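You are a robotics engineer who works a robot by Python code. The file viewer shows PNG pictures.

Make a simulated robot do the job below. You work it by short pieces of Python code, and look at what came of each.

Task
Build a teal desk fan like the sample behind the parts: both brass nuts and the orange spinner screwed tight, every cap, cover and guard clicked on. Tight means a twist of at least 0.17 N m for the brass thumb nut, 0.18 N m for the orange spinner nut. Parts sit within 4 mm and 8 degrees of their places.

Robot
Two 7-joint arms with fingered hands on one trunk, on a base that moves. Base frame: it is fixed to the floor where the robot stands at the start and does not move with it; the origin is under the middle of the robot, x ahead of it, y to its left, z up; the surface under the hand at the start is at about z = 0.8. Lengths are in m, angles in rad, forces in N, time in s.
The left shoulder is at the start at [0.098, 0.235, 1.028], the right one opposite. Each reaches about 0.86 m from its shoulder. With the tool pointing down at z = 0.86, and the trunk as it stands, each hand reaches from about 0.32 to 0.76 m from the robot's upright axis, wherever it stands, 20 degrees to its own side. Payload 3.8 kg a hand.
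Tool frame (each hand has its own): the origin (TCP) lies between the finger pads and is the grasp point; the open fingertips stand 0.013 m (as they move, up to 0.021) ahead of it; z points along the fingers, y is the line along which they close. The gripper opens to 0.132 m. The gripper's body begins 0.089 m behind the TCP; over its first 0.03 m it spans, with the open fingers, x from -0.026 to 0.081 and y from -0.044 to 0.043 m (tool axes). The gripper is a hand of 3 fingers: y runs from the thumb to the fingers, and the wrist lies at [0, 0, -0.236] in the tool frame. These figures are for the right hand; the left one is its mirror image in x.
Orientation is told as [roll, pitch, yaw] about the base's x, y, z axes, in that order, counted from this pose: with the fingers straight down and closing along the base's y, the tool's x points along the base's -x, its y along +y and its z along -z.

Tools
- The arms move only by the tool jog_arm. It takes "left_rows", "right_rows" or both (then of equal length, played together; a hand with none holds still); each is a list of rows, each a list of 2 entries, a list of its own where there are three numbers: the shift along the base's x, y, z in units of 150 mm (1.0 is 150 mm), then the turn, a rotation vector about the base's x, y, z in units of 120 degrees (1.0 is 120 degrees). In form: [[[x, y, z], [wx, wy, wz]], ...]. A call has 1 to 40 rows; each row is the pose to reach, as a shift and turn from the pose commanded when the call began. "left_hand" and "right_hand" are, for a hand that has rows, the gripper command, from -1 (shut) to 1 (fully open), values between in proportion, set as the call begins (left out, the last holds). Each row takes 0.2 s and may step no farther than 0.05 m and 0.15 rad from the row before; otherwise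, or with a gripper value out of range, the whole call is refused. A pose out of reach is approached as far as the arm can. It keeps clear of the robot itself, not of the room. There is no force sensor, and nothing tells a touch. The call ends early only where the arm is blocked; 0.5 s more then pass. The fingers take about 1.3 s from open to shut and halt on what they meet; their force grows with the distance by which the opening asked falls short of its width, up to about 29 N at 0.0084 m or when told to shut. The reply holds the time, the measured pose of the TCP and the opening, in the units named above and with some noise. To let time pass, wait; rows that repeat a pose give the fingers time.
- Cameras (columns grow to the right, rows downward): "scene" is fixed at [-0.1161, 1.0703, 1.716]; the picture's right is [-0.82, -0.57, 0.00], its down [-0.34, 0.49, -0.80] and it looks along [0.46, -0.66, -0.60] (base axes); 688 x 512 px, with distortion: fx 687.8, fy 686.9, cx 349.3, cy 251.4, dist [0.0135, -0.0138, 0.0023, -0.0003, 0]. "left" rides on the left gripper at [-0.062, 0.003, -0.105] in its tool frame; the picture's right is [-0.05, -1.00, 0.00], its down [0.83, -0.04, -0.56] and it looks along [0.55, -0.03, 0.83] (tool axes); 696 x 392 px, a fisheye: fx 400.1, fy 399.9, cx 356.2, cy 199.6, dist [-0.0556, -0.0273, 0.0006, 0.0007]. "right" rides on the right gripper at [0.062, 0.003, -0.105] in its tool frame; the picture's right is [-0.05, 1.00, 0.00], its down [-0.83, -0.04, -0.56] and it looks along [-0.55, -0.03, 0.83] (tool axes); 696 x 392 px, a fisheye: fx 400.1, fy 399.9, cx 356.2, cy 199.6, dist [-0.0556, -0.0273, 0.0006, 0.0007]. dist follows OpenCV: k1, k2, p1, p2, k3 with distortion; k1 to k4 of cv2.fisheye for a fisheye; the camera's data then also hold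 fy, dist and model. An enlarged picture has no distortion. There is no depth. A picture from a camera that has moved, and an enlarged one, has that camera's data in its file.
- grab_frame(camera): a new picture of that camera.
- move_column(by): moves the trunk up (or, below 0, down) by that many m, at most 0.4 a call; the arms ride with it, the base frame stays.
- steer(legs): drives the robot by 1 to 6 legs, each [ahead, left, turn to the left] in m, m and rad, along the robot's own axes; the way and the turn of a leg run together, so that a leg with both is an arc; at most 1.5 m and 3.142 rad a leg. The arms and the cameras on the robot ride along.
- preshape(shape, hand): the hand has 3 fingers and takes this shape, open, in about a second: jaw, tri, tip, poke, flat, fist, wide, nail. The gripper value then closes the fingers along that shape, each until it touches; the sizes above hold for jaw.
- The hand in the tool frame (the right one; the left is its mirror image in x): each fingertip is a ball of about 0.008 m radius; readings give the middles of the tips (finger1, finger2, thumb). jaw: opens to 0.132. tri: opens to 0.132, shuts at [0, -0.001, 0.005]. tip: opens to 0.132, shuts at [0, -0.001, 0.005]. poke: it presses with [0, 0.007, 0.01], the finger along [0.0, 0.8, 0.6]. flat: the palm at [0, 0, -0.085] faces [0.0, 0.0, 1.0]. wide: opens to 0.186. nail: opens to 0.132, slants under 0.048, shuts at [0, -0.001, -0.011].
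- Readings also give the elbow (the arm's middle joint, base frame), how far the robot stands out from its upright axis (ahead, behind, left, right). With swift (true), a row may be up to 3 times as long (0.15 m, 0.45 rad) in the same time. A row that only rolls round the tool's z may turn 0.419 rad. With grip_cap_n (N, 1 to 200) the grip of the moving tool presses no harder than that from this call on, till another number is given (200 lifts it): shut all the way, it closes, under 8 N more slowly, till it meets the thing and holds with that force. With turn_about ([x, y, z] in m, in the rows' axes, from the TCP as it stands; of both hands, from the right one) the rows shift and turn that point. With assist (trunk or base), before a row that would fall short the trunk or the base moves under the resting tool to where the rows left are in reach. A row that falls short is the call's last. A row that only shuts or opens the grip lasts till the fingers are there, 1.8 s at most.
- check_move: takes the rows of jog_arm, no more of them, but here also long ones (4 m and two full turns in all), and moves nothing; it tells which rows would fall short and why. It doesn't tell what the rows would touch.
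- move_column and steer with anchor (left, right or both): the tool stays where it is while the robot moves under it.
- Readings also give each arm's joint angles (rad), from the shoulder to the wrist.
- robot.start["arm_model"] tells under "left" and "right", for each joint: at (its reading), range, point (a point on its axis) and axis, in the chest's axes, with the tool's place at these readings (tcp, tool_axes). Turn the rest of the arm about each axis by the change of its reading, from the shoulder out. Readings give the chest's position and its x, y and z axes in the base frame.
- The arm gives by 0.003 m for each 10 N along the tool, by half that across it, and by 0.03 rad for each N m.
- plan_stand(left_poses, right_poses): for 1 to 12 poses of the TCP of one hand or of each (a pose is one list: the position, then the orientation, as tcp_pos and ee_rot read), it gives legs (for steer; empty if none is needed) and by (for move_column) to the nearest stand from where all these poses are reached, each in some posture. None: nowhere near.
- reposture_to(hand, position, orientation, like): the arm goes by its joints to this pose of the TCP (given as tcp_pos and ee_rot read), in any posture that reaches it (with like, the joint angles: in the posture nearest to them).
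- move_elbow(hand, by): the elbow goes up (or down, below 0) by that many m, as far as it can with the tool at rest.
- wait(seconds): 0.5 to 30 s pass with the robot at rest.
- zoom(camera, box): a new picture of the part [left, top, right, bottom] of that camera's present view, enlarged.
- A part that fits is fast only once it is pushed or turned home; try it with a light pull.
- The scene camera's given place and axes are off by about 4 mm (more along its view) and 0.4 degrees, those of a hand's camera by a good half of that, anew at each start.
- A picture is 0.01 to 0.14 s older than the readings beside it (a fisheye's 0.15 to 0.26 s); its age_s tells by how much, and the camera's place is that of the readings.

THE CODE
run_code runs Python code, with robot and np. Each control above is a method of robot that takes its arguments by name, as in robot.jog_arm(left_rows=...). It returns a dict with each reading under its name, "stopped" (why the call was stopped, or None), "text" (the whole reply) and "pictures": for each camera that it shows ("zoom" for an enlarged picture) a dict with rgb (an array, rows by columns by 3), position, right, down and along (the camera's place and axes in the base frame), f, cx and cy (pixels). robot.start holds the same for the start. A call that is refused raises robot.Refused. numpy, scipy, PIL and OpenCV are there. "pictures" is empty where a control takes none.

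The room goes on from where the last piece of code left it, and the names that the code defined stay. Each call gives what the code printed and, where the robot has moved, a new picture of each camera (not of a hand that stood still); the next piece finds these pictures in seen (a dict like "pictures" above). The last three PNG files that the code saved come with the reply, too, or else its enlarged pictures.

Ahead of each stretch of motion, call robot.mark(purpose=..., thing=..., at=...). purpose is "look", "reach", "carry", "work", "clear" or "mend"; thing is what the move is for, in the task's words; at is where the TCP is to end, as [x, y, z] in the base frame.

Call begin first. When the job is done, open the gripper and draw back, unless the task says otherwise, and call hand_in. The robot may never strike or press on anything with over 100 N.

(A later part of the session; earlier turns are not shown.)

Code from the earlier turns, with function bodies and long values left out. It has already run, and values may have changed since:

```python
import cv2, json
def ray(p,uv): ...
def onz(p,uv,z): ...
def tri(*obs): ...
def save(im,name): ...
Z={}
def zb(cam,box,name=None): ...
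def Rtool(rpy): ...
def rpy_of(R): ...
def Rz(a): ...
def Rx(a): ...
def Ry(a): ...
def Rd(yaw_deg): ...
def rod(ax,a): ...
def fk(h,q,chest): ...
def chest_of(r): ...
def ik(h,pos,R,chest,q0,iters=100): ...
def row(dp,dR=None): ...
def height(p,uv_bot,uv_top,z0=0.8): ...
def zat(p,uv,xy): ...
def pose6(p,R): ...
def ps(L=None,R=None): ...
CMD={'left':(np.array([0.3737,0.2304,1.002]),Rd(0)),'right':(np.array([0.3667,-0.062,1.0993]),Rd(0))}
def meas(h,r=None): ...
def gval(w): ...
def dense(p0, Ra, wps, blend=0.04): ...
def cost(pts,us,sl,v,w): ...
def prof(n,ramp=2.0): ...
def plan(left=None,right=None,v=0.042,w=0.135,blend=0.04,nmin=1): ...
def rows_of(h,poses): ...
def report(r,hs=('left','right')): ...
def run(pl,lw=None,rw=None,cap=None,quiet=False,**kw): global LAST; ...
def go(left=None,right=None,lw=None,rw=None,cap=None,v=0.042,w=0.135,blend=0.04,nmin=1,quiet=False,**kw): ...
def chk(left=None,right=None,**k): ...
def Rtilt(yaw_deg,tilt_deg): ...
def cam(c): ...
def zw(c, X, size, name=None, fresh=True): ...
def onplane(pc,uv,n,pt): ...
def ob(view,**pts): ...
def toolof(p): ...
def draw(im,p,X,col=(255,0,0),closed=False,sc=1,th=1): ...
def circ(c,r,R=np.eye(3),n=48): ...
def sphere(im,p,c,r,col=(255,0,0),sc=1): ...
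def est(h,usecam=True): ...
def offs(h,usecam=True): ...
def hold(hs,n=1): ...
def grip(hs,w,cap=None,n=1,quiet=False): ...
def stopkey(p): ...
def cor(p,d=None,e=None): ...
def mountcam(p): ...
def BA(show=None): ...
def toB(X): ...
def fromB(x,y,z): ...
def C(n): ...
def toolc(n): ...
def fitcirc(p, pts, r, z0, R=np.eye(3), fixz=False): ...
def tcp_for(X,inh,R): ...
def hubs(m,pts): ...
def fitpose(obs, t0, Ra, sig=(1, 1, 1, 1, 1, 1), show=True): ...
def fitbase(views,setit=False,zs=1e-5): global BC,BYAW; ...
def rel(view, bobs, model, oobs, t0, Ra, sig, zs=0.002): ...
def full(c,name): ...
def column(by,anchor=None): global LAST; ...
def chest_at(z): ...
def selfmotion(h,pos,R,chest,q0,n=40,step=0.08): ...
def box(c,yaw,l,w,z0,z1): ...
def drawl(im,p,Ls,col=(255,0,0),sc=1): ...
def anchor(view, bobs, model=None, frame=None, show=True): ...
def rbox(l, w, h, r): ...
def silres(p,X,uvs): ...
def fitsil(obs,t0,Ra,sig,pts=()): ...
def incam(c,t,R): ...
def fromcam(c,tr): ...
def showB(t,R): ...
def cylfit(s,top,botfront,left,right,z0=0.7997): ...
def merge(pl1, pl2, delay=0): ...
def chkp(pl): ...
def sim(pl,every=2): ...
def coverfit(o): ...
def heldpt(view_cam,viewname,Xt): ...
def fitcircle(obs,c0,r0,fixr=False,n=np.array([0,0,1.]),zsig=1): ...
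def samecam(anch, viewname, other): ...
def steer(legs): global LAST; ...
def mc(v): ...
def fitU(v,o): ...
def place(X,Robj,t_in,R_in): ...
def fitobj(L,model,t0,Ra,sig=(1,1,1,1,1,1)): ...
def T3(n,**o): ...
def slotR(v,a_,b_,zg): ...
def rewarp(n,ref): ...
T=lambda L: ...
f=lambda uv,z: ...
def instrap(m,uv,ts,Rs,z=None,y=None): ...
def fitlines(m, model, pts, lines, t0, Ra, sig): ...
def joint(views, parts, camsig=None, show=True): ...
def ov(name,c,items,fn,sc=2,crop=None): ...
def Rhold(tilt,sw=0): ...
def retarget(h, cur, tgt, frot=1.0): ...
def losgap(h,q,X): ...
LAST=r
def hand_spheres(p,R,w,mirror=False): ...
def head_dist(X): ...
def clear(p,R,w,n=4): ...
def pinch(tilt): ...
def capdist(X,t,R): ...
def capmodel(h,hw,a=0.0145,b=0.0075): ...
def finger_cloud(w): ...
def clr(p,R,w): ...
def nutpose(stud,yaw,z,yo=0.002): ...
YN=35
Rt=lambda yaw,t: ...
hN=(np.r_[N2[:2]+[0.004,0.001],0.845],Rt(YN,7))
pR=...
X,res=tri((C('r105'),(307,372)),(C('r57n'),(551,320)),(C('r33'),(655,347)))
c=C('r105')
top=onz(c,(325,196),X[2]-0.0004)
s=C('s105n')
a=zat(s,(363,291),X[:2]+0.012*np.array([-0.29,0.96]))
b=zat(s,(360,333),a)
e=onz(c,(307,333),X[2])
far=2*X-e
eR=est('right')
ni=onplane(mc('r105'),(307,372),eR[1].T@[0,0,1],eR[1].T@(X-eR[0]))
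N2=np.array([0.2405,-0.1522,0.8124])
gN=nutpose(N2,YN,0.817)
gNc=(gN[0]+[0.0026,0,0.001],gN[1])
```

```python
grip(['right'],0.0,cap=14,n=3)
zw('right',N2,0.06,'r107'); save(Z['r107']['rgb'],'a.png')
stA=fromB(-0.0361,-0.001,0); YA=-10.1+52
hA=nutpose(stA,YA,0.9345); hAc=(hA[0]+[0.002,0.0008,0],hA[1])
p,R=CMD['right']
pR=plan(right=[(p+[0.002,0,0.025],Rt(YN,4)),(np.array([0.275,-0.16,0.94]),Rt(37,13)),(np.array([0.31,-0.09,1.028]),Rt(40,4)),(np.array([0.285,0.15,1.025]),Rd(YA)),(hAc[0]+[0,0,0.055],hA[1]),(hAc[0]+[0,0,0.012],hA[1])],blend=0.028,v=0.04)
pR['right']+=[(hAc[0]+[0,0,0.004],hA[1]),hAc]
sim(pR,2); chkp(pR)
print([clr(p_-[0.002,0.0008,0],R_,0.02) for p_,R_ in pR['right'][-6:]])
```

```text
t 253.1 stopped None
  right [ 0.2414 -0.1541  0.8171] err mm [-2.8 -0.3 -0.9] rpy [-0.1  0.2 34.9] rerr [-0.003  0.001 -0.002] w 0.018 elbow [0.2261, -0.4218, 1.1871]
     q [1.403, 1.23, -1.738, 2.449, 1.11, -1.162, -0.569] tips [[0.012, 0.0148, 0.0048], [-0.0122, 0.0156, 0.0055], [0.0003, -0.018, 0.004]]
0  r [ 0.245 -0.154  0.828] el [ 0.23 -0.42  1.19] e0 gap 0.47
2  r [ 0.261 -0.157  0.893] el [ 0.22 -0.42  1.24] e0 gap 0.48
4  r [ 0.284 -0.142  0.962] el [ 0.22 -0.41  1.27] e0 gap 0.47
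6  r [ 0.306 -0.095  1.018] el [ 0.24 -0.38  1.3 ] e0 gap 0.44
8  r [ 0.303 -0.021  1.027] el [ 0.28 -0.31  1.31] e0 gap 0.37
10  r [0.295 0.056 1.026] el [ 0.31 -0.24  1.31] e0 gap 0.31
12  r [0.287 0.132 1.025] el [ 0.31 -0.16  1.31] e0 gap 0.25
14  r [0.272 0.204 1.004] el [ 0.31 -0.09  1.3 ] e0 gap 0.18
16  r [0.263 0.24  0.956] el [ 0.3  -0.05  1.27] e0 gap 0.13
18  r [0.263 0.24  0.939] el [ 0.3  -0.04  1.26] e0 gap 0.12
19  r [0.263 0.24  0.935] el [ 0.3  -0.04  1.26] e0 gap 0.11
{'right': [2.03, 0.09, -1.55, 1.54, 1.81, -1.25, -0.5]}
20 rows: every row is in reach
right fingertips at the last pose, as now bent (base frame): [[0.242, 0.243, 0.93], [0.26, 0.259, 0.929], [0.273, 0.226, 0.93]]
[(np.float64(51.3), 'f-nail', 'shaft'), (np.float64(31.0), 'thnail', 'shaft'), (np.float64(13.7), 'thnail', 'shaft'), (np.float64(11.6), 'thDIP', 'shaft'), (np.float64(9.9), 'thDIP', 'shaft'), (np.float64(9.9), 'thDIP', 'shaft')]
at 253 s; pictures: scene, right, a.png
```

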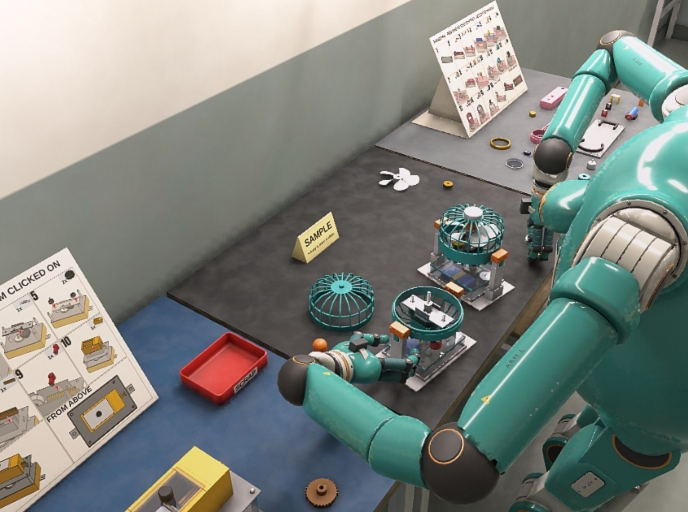

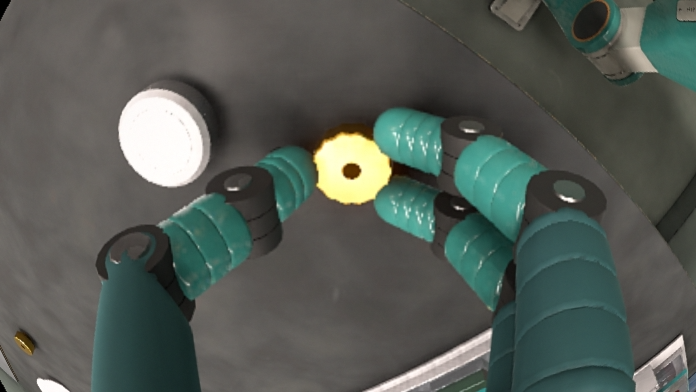

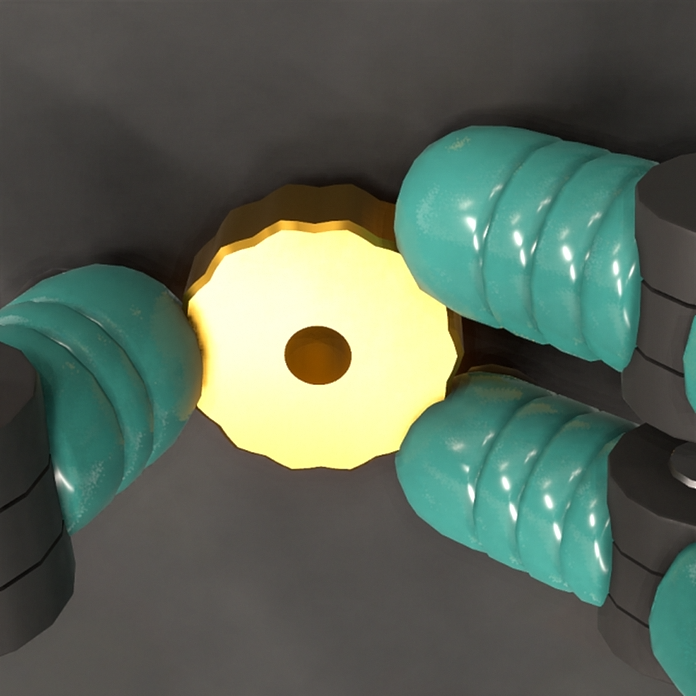

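```python
nin=onplane(mc('r107'),(318,355),np.array([0,0,1.]),np.array([0,0,0.8171-0.8124])); print(nin)
hA=(np.r_[(stA-Rd(YA)@[nin[0],nin[1],0])[:2],0.9348],Rd(YA)); hAc=(hA[0]+[0.002,0.0008,0],hA[1])
pR=plan(right=[(p+[0.002,0,0.025],Rt(YN,4)),(np.array([0.275,-0.16,0.94]),Rt(37,13)),(np.array([0.31,-0.09,1.028]),Rt(40,4)),(np.array([0.285,0.15,1.025]),Rd(YA)),(hAc[0]+[0,0,0.055],hA[1]),(hAc[0]+[0,0,0.012],hA[1])],blend=0.028,v=0.04)
pR['right']+=[(hAc[0]+[0,0,0.004],hA[1]),hAc]
robot.mark(purpose='carry',thing='brass thumb nut to the near stud',at=hA[0].tolist())
run(pR,cap=14)
zw('right',stA+[0,0,0.918],0.07,'r108'); zw('scene',stA+[0,0,0.915],0.11,'s108')
save(Z['r108']['rgb'],'a.png'); save(Z['s108']['rgb'],'b.png')
```

```text
[0.0006 0.0009 0.0047]
t 257.5 stopped None
  right [0.2602 0.2401 0.9336] err mm [-2.4 -1.6 -1.2] rpy [ 0.   0.1 41.7] rerr [-0.001  0.001 -0.004] w 0.0004 elbow [0.2987, -0.0427, 1.2567]
     q [2.019, 0.086, -1.543, 1.541, 1.796, -1.255, -0.485] tips [[0.0112, 0.0025, 0.004], [-0.012, 0.0015, 0.004], [-0.0006, -0.0031, 0.0029]]
at 258 s; pictures: scene, right, a.png, b.png
```

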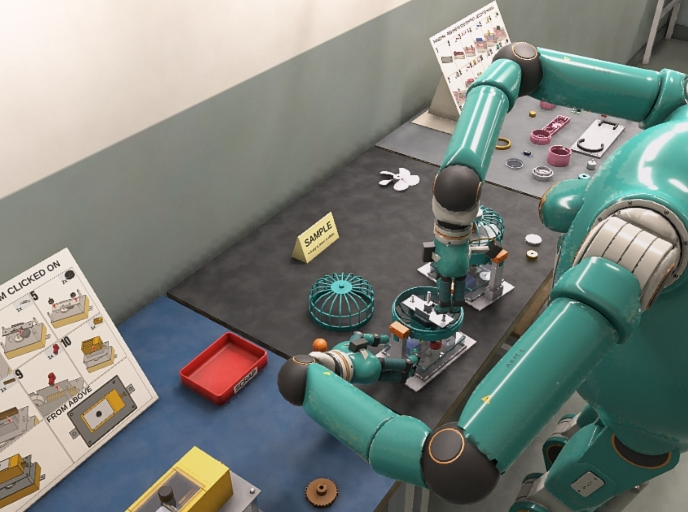

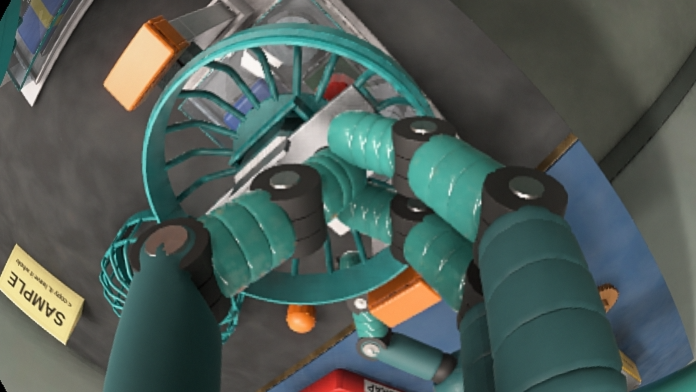

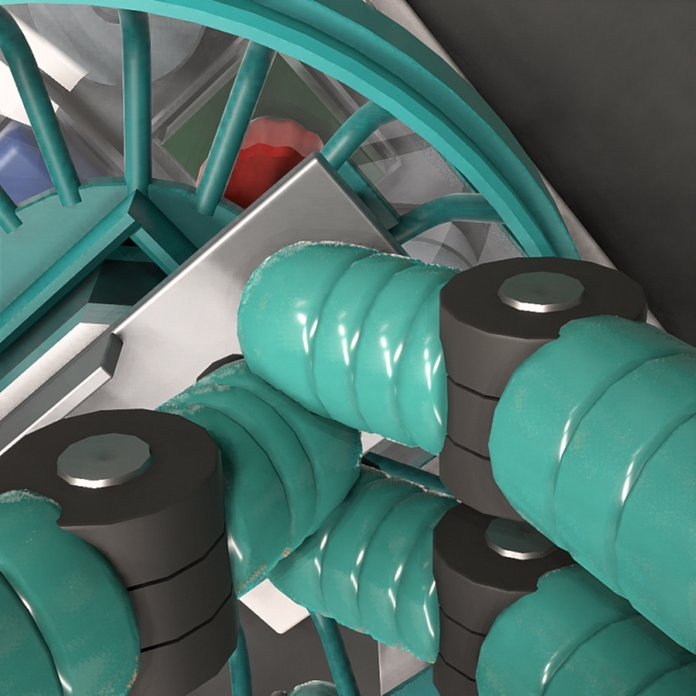

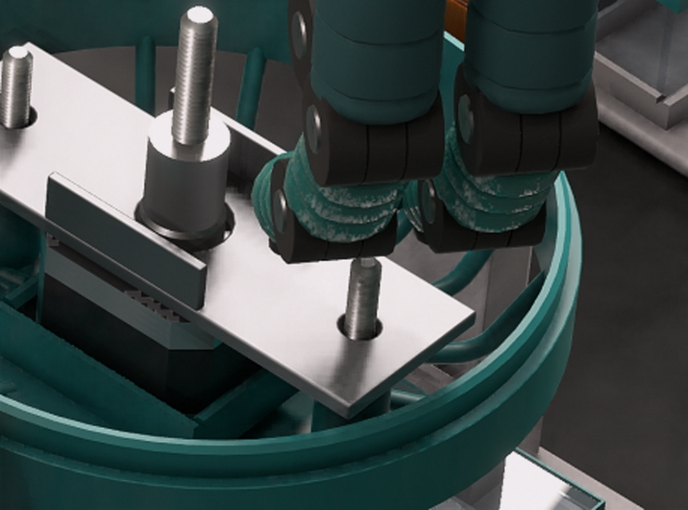

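```python
zw('scene',N2,0.11,'s108n'); save(np.hstack([Z['s105n']['rgb'],Z['s108n']['rgb']]),'a.png')
```

```text
at 258 s; pictures: a.png
```

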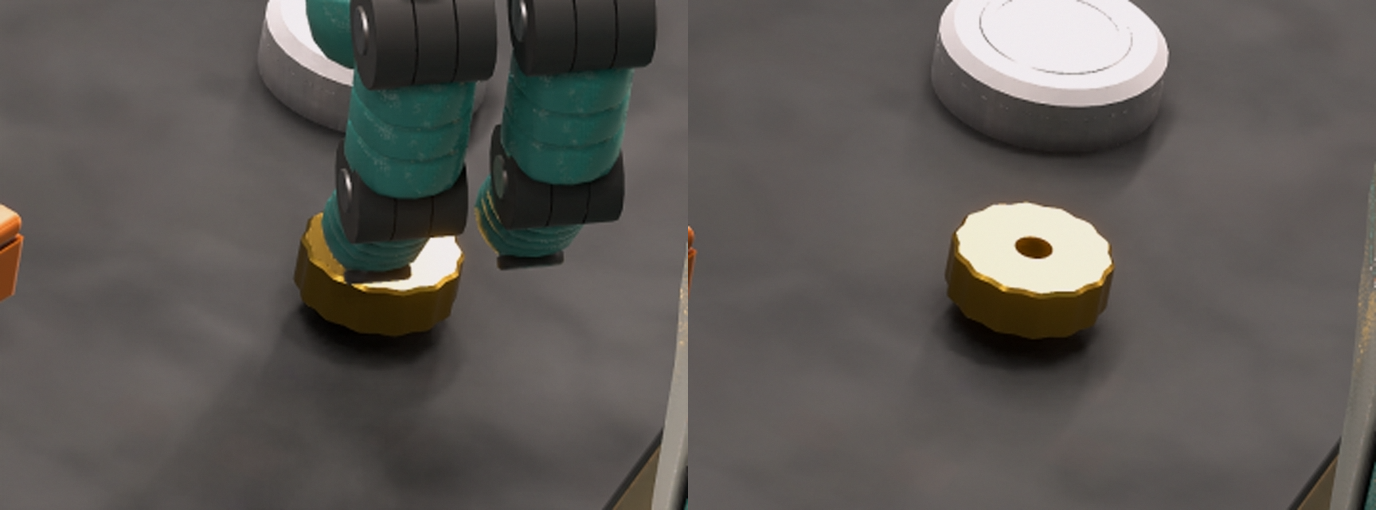

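```python
s0,s1=C('s105n'),C('s108n')
d=onz(s1,(344,247),0.8124)-onz(s0,(380,243),0.8124); d2=onz(s1,(342,338),0.8037)-onz(s0,(377,335),0.8037); print(d,d2)
N2=N2+(d+d2)/2
hN=(np.r_[N2[:2]+[0.005,0.0],0.840],Rt(YN,5))
p,R=CMD['right']
pR=plan(right=[(p+[0,0,0.06],R),(np.array([0.285,0.15,1.025]),Rd(YA)),(np.array([0.31,-0.09,1.025]),Rt(40,4)),(np.array([0.275,-0.16,0.94]),Rt(37,13)),hN],blend=0.03)
chkp(pR)
robot.mark(purpose='mend',thing='brass thumb nut, slipped at the lift: fetch it again',at=hN[0].tolist())
run(pR,rw=0.034,cap=29)
zw('right',N2,0.05,'r109'); save(Z['r109']['rgb'],'a.png')
```

```text
[ 0.0039 -0.0006  0.    ] [ 0.0038 -0.001   0.    ]
17 rows: every row is in reach
right fingertips at the last pose, as now bent (base frame): [[0.236, -0.159, 0.837], [0.256, -0.145, 0.835], [0.249, -0.156, 0.837]]
t 261.4 stopped None
  right [ 0.2464 -0.1518  0.8414] err mm [-2.9  1.2  1.4] rpy [ 2.9  4.2 35. ] rerr [-0.001  0.001 -0.002] w 0.0337 elbow [0.2283, -0.4216, 1.2087]
     q [1.482, 1.25, -1.721, 2.402, 1.333, -1.155, -0.695] tips [[0.0116, 0.0257, 0.0051], [-0.0119, 0.0243, 0.0049], [0.0001, -0.0259, 0.0037]]
at 261 s; pictures: scene, right, a.png
```

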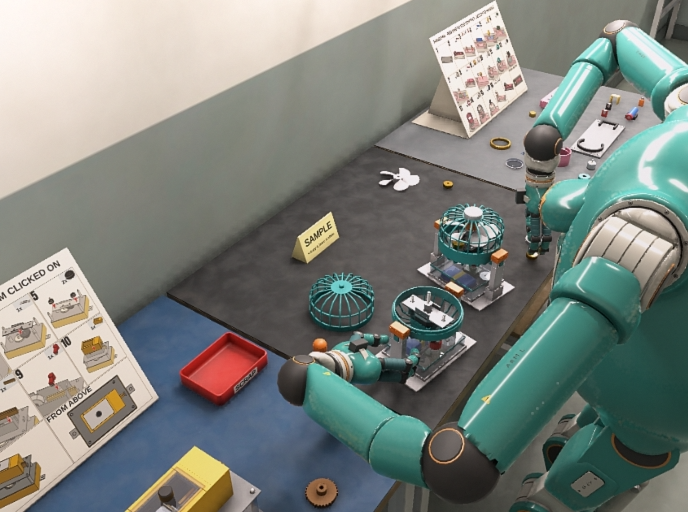

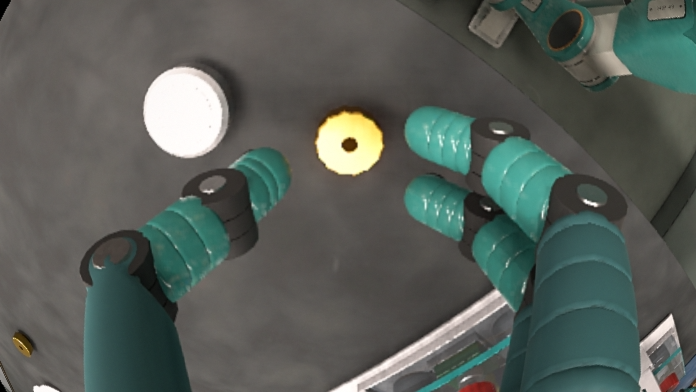

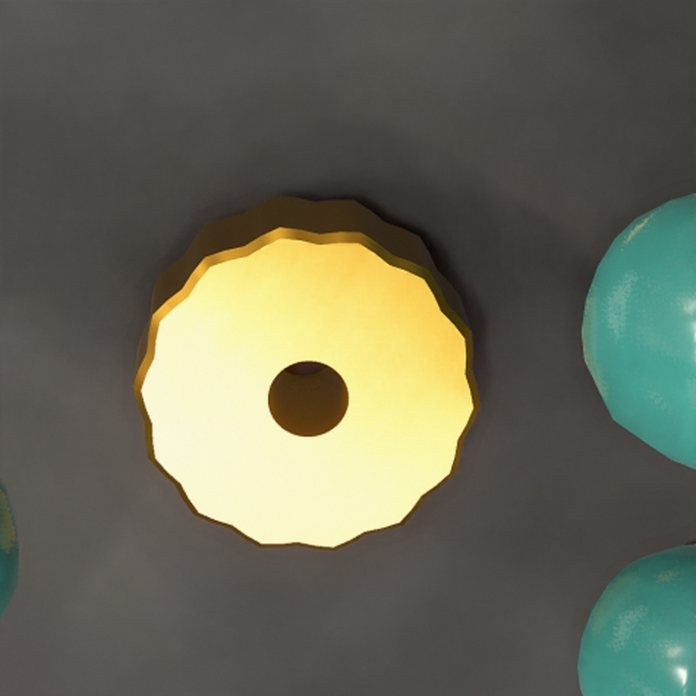

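```python
eR=est('right'); ni=onplane(mc('r109'),(308,398),eR[1].T@[0,0,1],eR[1].T@(N2-eR[0])); N2=eR[0]+eR[1]@ni; print(N2,onz(C('r109'),(308,398),0.8124),'err',eR[0]-CMD['right'][0])
gN=nutpose(N2,YN,0.8138,yo=0.001); gNc=(gN[0]+[0.0028,0,0.0003],gN[1])
robot.mark(purpose='reach',thing='brass thumb nut',at=gN[0].tolist())
go(right=[gNc],rw=0.028,nmin=4)
zw('right',N2,0.06,'r110'); zw('scene',N2,0.11,'s110'); save(Z['r110']['rgb'],'a.png'); save(Z['s110']['rgb'],'b.png'); print(est('right')[0]-gN[0])
```

```text
[ 0.2465 -0.1517  0.8124] [ 0.2474 -0.1526  0.8124] err [-0.0025 -0.0001  0.0018]
t 262.5 stopped None
  right [ 0.2469 -0.1533  0.8144] err mm [-3.  -0.7  0.3] rpy [ 0.  -0.2 35. ] rerr [ 0.002 -0.003  0.   ] w 0.0286 elbow [0.2281, -0.4169, 1.1858]
     q [1.4, 1.22, -1.749, 2.424, 1.107, -1.143, -0.581] tips [[0.0114, 0.0218, 0.0053], [-0.0121, 0.0225, 0.005], [0.0007, -0.0226, 0.0034]]
[-0.0006 -0.0008  0.0006]
at 262 s; pictures: scene, right, a.png, b.png
```

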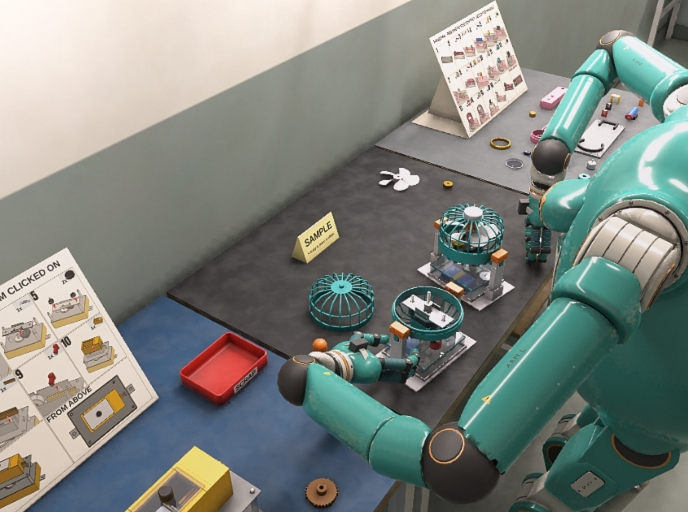

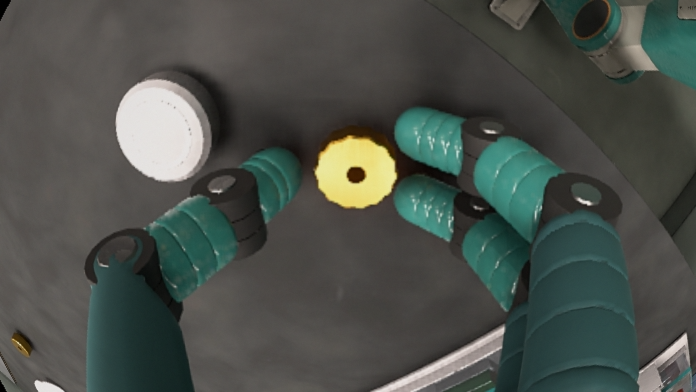

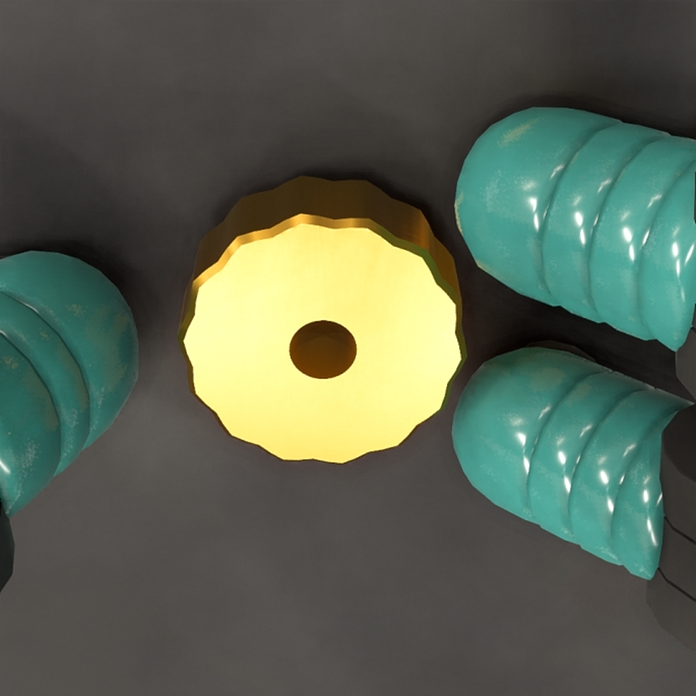

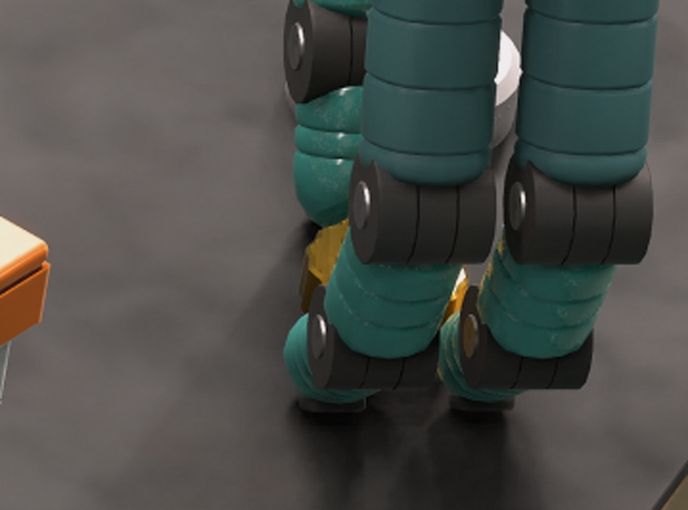

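```python
grip(['right'],0.0,cap=7,n=3)
zw('right',N2,0.06,'r111a')
robot.mark(purpose='carry',thing='brass thumb nut to the near stud',at=hA[0].tolist())
p,R=CMD['right']
run({'right':[(p+[0,0,z],R) for z in(0.004,0.011,0.019)]})
zw('right',N2+[0,0,0.019],0.06,'r111'); zw('scene',N2,0.11,'s111'); save(np.hstack([Z['r111a']['rgb'],Z['r111']['rgb']]),'a.png'); save(Z['s111']['rgb'],'b.png')
```

```text
t 263.7 stopped None
  right [ 0.2458 -0.1531  0.8139] err mm [-4.1 -0.5 -0.2] rpy [ 0.1 -0.1 34.9] rerr [ 0.003 -0.    -0.002] w 0.0153 elbow [0.2281, -0.4169, 1.1858]
     q [1.401, 1.22, -1.749, 2.424, 1.108, -1.143, -0.581] tips [[0.0124, 0.0169, 0.005], [-0.0119, 0.0161, 0.0064], [0.0009, -0.0162, 0.0037]]
t 264.7 stopped None
  right [ 0.2468 -0.1538  0.8319] err mm [-3.1 -1.2 -1.2] rpy [-0.2 -0.2 35. ] rerr [-0.001 -0.004 -0.001] w 0.0147 elbow [0.2247, -0.4244, 1.1974]
     q [1.436, 1.248, -1.728, 2.456, 1.155, -1.162, -0.588] tips [[0.0124, 0.0169, 0.005], [-0.0119, 0.0161, 0.0064], [0.0009, -0.0162, 0.0037]]
at 265 s; pictures: scene, right, a.png, b.png
```

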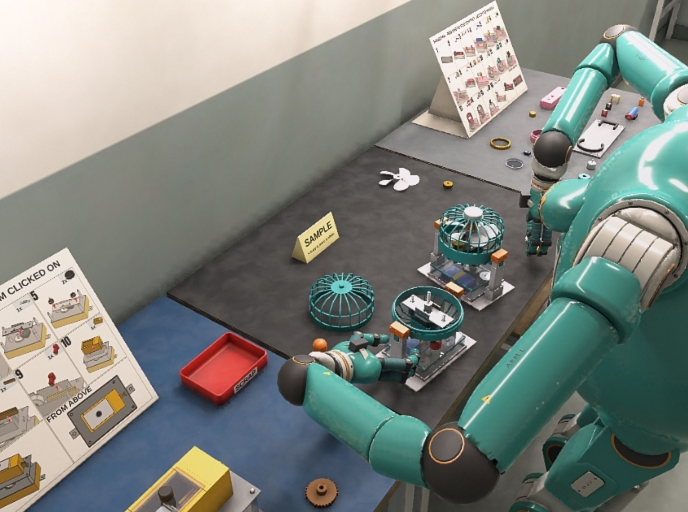

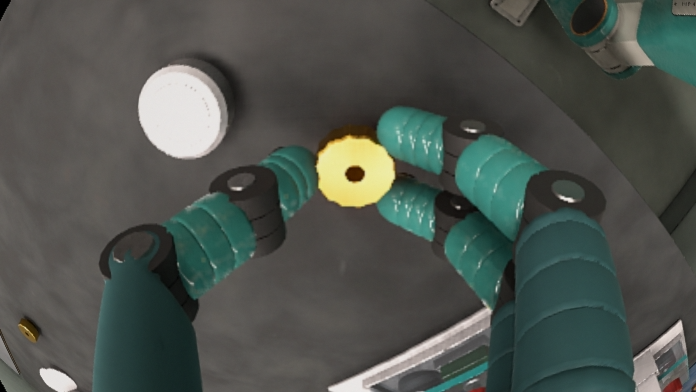

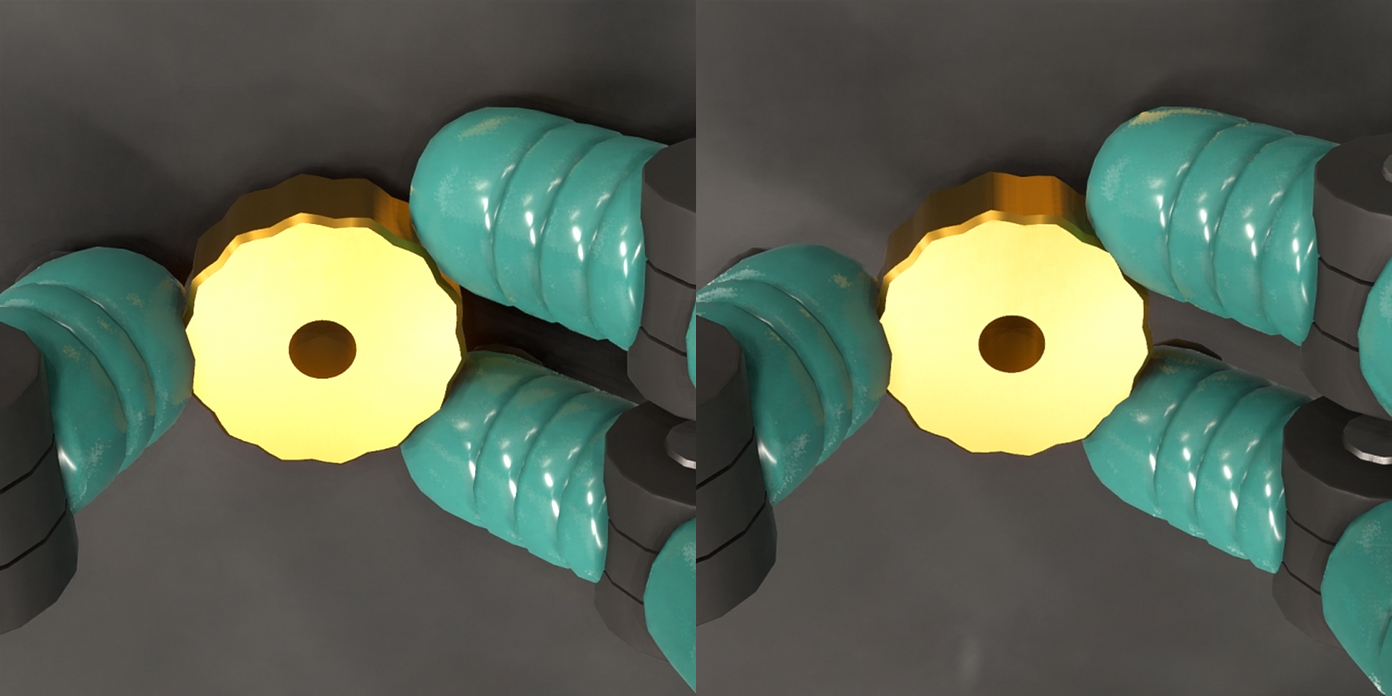

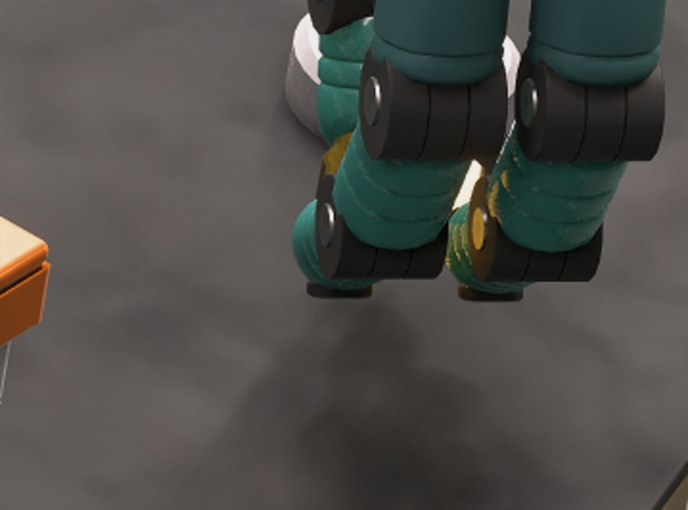

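```python
nin=onplane(mc('r111'),(1011-696,343),np.array([0,0,1.]),np.array([0,0,0.0025])); print(nin)
hA=(np.r_[(stA-Rd(YA)@[nin[0],nin[1],0])[:2],0.9135+0.004+0.0127+0.0025],Rd(YA)); hAc=(hA[0]+[0.0024,0.0014,0.001],hA[1])
pR=plan(right=[(np.array([0.275,-0.16,0.94]),Rt(37,12)),(np.array([0.31,-0.09,1.028]),Rt(40,4)),(np.array([0.285,0.15,1.025]),Rd(YA)),(hAc[0]+[0,0,0.055],hA[1]),(hAc[0]+[0,0,0.012],hA[1])],blend=0.028,v=0.038)
pR['right']+=[(hAc[0]+[0,0,0.004],hA[1]),hAc]
chkp(pR)
run(pR)
zw('right',stA+[0,0,0.920],0.07,'r112'); zw('scene',stA+[0,0,0.915],0.11,'s112')
save(Z['r112']['rgb'],'a.png'); save(Z['s112']['rgb'],'b.png')
```

```text
[0.0008 0.0019 0.0025]
20 rows: every row is in reach
right fingertips at the last pose, as now bent (base frame): [[0.242, 0.246, 0.927], [0.26, 0.261, 0.927], [0.273, 0.228, 0.929]]
t 268.9 stopped None
  right [0.2614 0.242  0.9343] err mm [-2.4  0.3  0.6] rpy [ 0.2  0.  41.9] rerr [ 0.003  0.003 -0.   ] w 0.0146 elbow [0.302, -0.0432, 1.2594]
     q [2.021, 0.089, -1.548, 1.538, 1.803, -1.246, -0.499] tips [[0.012, 0.0166, 0.0067], [-0.0119, 0.0161, 0.0064], [0.0009, -0.0162, 0.0037]]
at 269 s; pictures: scene, right, a.png, b.png
```

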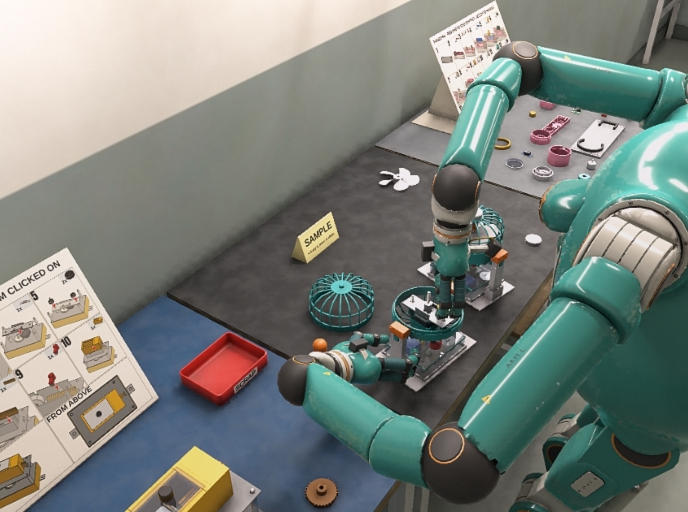

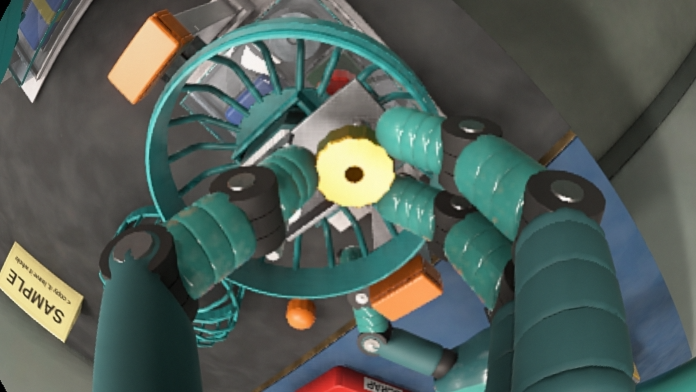

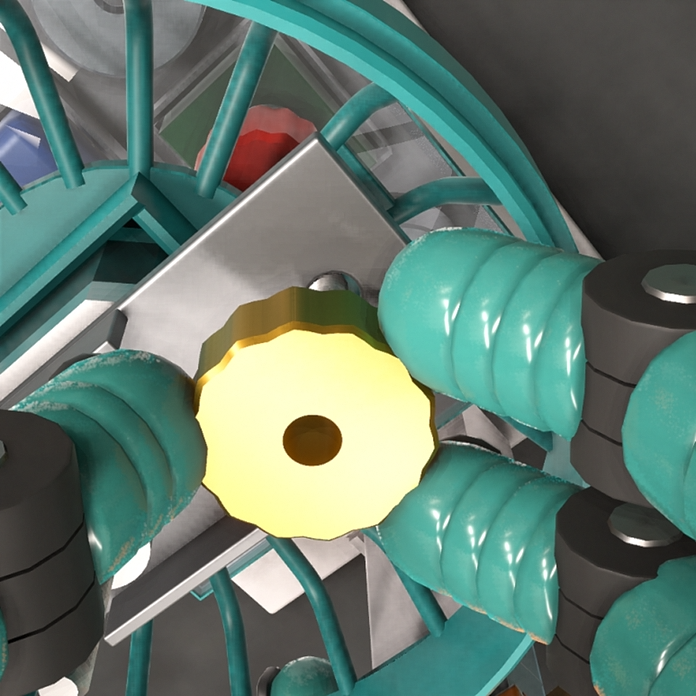

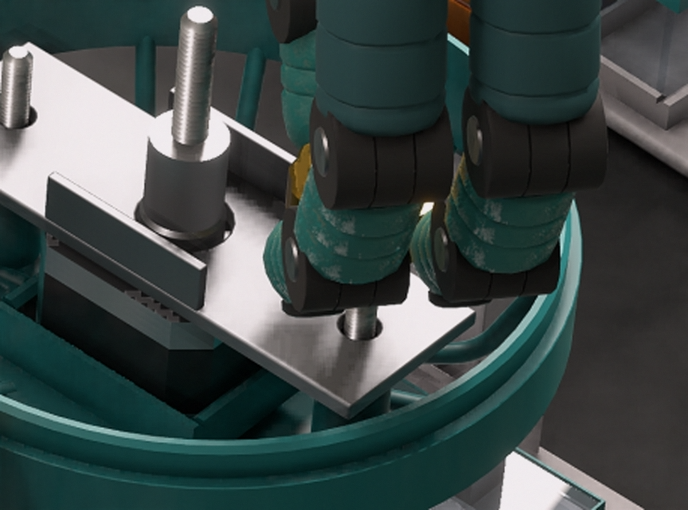

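```python
zw('right',stA+[0,0,0.9045],0.03,'r112b'); save(Z['r112b']['rgb'],'a.png')
save(cv2.resize(Z['s112']['rgb'][110:350,240:500],None,fx=4,fy=4,interpolation=cv2.INTER_CUBIC),'b.png')
save(cv2.resize(Z['s108']['rgb'][110:350,240:500],None,fx=4,fy=4,interpolation=cv2.INTER_CUBIC),'c.png')
print(est('right')[0])
```

```text
[0.2622 0.2413 0.9337]
at 269 s; pictures: a.png, b.png, c.png
```

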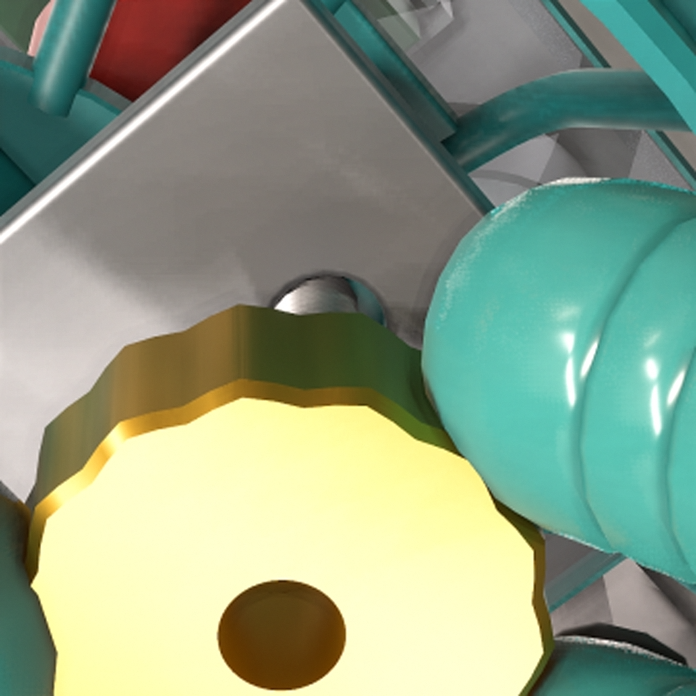

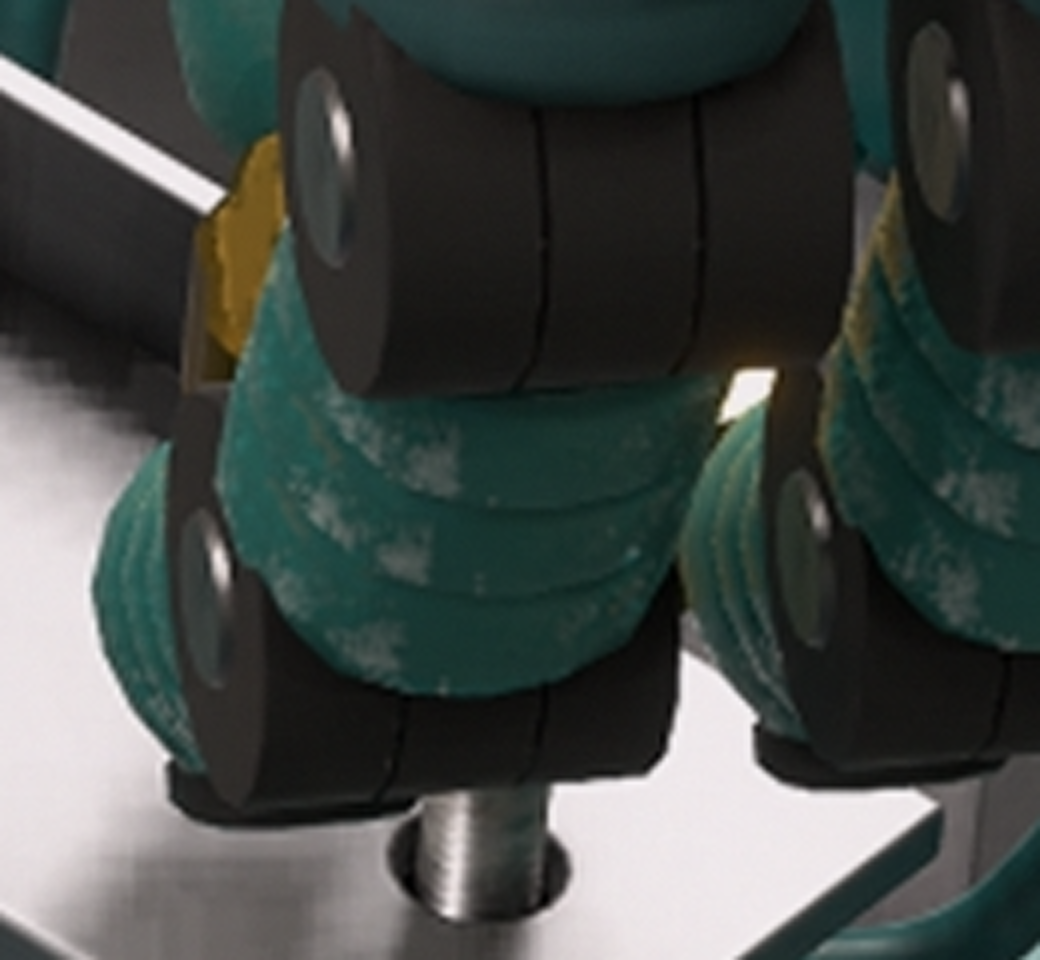

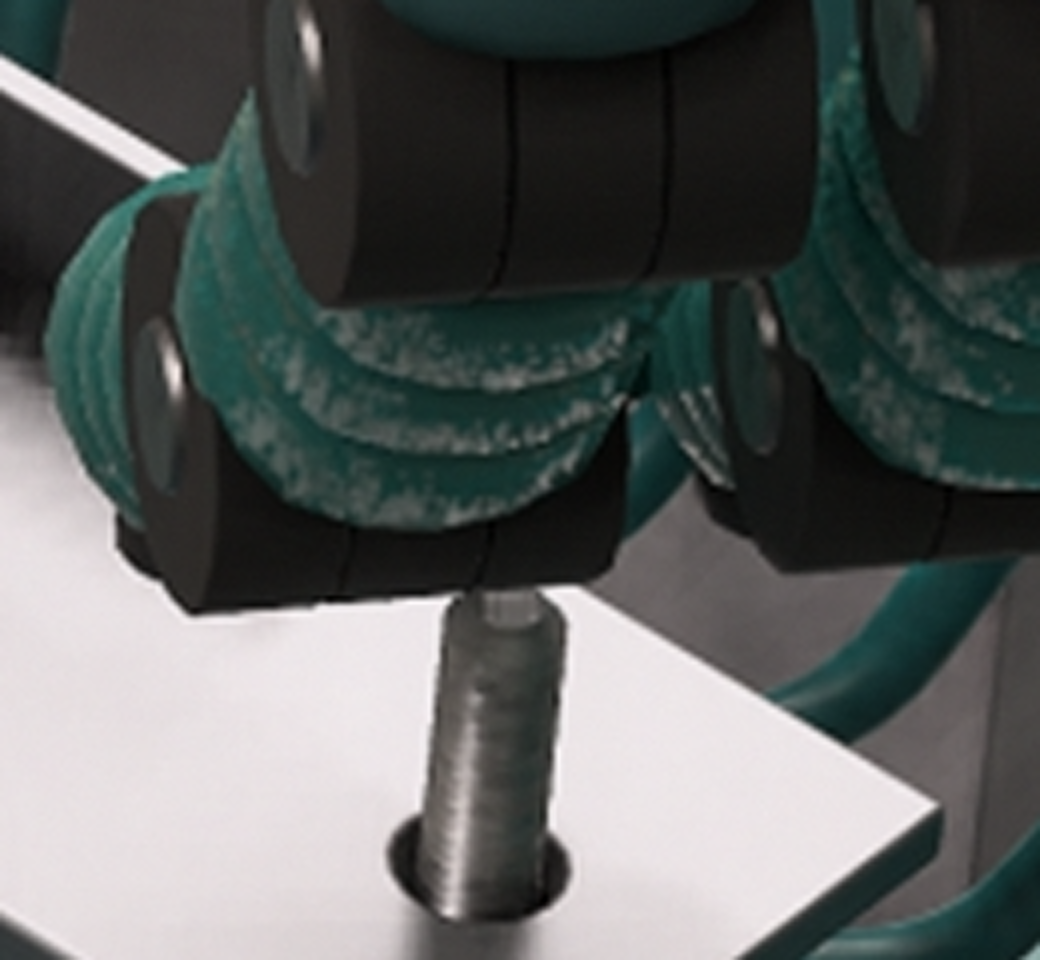

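```python
m=mc('r112b'); eR=est('right'); up=eR[1].T@[0,0,1]
def intool(m,uv,zt): return onplane(m,uv,up,-up*zt)     # zt: depth below the TCP
zs=eR[0][2]-0.9005
hole=np.array([intool(m,uv,zs) for uv in[(270,308),(290,283),(328,271),(365,283),(385,315)]])
A=np.c_[2*hole[:,:2],np.ones(5)]; sol=np.linalg.lstsq(A,(hole[:,:2]**2).sum(1),rcond=None)[0]; print('strap hole',sol[:2],np.sqrt(sol[2]+sol[:2]@sol[:2]))
print('stud edges',[np.round(intool(m,uv,zs-dz),4) for uv,dz in[((276,310),0),((360,310),0),((320,278),-0.002)]])
print('nut top',[np.round(intool(m,(282,635),z),4) for z in(0.0015,0.0025,0.0035)])
print('nut r',[np.round(np.linalg.norm(intool(m,uv,0.0029)-intool(m,(282,635),0.0025)),4) for uv in[(243,380),(552,650),(27,520),(372,388),(122,420)]], 'head bottom',np.round(intool(m,(243,304),0.011)-intool(m,(243,380),0.0031),4))
s=C('s112'); S=onz(s,(360,326),0.9005); print('stud by scene',toB(S),toB(zat(s,(366.5,263),S)))
for R_ in(0.0125,0.0122):
    L=ray(s,(287.5,187)); n=np.cross(L,[0,0,1]); n/=np.linalg.norm(n); print('nut-stud along',np.round(n,2),(s['position']-S)@n+np.sign(n@s['right'])*R_)
print(eR[1][:,0])
```

```text
strap hole [0.0021 0.0042] 0.0032820308098843506
stud edges [array([0.0032, 0.0015, 0.0332]), array([0.003 , 0.0061, 0.0333]), array([0.0041, 0.004 , 0.0352])]
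nut top [array([0.0012, 0.0018, 0.0015]), array([0.0006, 0.0018, 0.0025]), array([0.    , 0.0018, 0.0035])]
nut r [np.float64(0.0125), np.float64(0.0124), np.float64(0.0126), np.float64(0.0126), np.float64(0.0126)] head bottom [ 0.0001 -0.0001  0.0079]
stud by scene [-0.036  -0.0018  0.9005] [-0.036  -0.0018  0.9139]
nut-stud along [-0.9  -0.43  0.  ] -0.0009865604157882537
nut-stud along [-0.9  -0.43  0.  ] -0.0012865604157882536
[-0.7438 -0.6684 -0.0002]
at 269 s; pictures: none, as the robot has not moved
```

```python
p,R=CMD['right']; p2=p+R@[0.0011,0.002,0]
robot.mark(purpose='carry',thing='brass thumb nut onto the near stud',at=(p2-[0,0,0.008]).tolist())
run({'right':[(p2-[0,0,z],R) for z in(0.0005,0.002,0.004,0.0065,0.008)]})
zw('right',stA+[0,0,0.915],0.05,'r113'); zw('scene',stA+[0,0,0.915],0.11,'s113')
save(Z['r113']['rgb'],'a.png'); save(Z['s113']['rgb'],'b.png'); print(est('right')[0])
```

```text
t 270.2 stopped None
  right [0.2594 0.2424 0.9263] err mm [-2.3 -0.   0.6] rpy [ 0.2 -0.1 41.9] rerr [ 0.004  0.002 -0.   ] w 0.0146 elbow [0.2991, -0.0409, 1.2527]
     q [2.011, 0.077, -1.559, 1.536, 1.789, -1.237, -0.489] tips [[0.012, 0.0166, 0.0067], [-0.0119, 0.0161, 0.0064], [0.0009, -0.0162, 0.0037]]
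[0.2598 0.2417 0.9257]
at 270 s; pictures: scene, right, a.png, b.png
```

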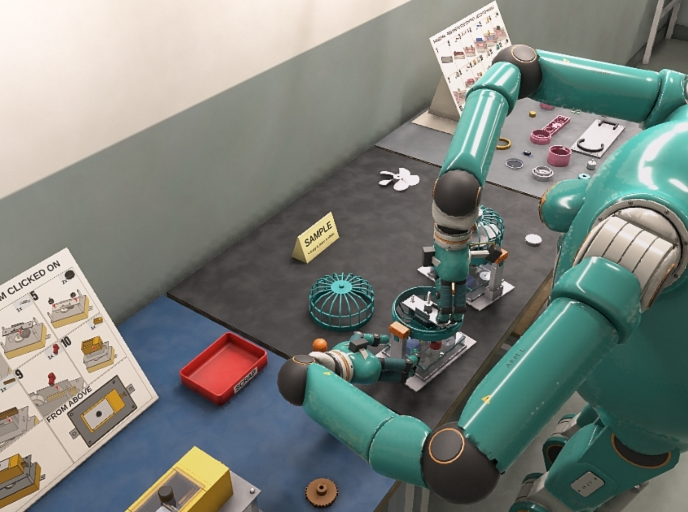

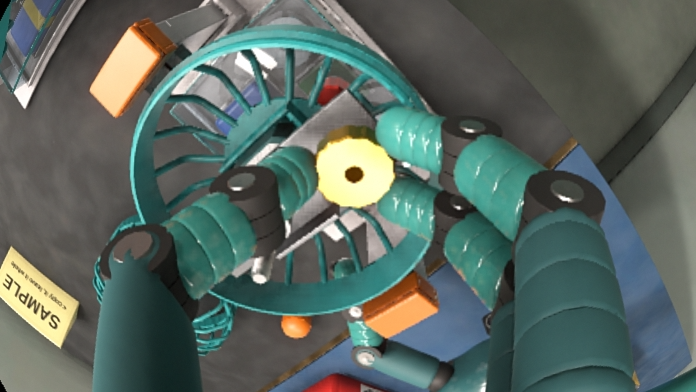

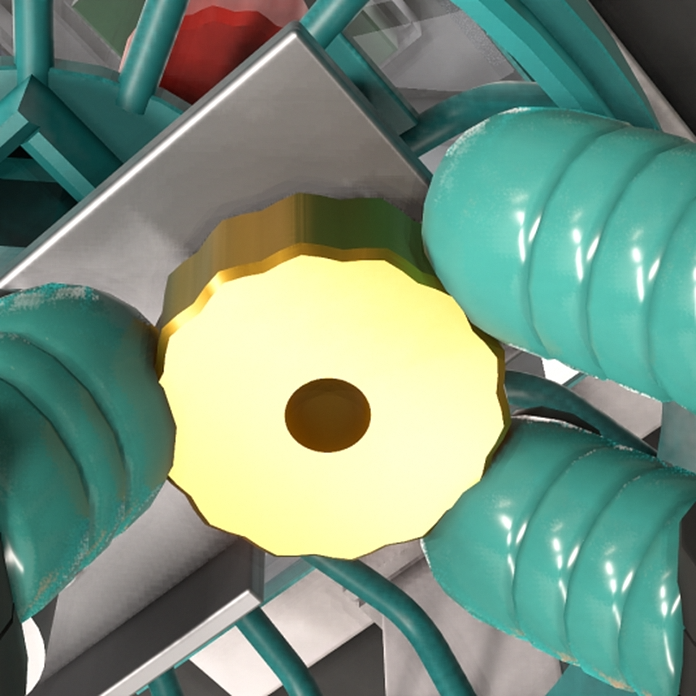

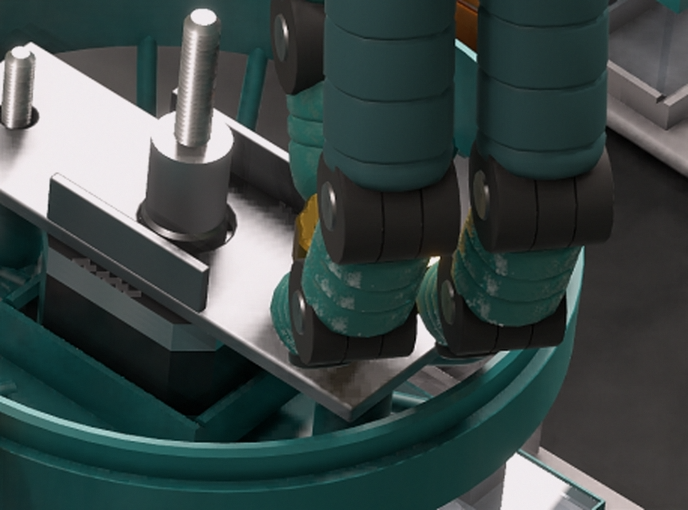

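```python
m=mc('r113'); eR=est('right'); up=eR[1].T@[0,0,1]
for z in(0.0015,0.0025,0.0035): print(z,np.round(intool(m,(328,415),z),4),[round(np.linalg.norm(intool(m,uv,z+0.0004)-intool(m,(328,415),z)),4) for uv in[(302,243),(510,425),(345,560),(157,340)]])
print(np.round(intool(mc('r112b'),(282,635),0.0025),4))
zw('left',fromB(0,0.0818,0.86),0.09,'l113'); zw('scene',fromB(0,0.0758,0.865),0.14,'s113l')
save(Z['l113']['rgb'],'a.png'); save(Z['s113l']['rgb'],'b.png')
eL=est('left'); print('left tips in base',[np.round(toB(eL[0]+eL[1]@np.array(X))*1000,1) for X in LAST['left_fingertips']])
```

```text
0.0015 [0.0012 0.0018 0.0015] [np.float64(0.0124), np.float64(0.0123), np.float64(0.0121), np.float64(0.0124)]
0.0025 [0.0006 0.0018 0.0025] [np.float64(0.0125), np.float64(0.0124), np.float64(0.0123), np.float64(0.0125)]
0.0035 [0.     0.0017 0.0035] [np.float64(0.0126), np.float64(0.0125), np.float64(0.0124), np.float64(0.0126)]
[0.0006 0.0018 0.0025]
left tips in base [array([-33. ,  78.5, 849. ]), array([-32.1,  70.4, 871.2]), array([ 32.1,  76.2, 860.9])]
at 270 s; pictures: a.png, b.png
```

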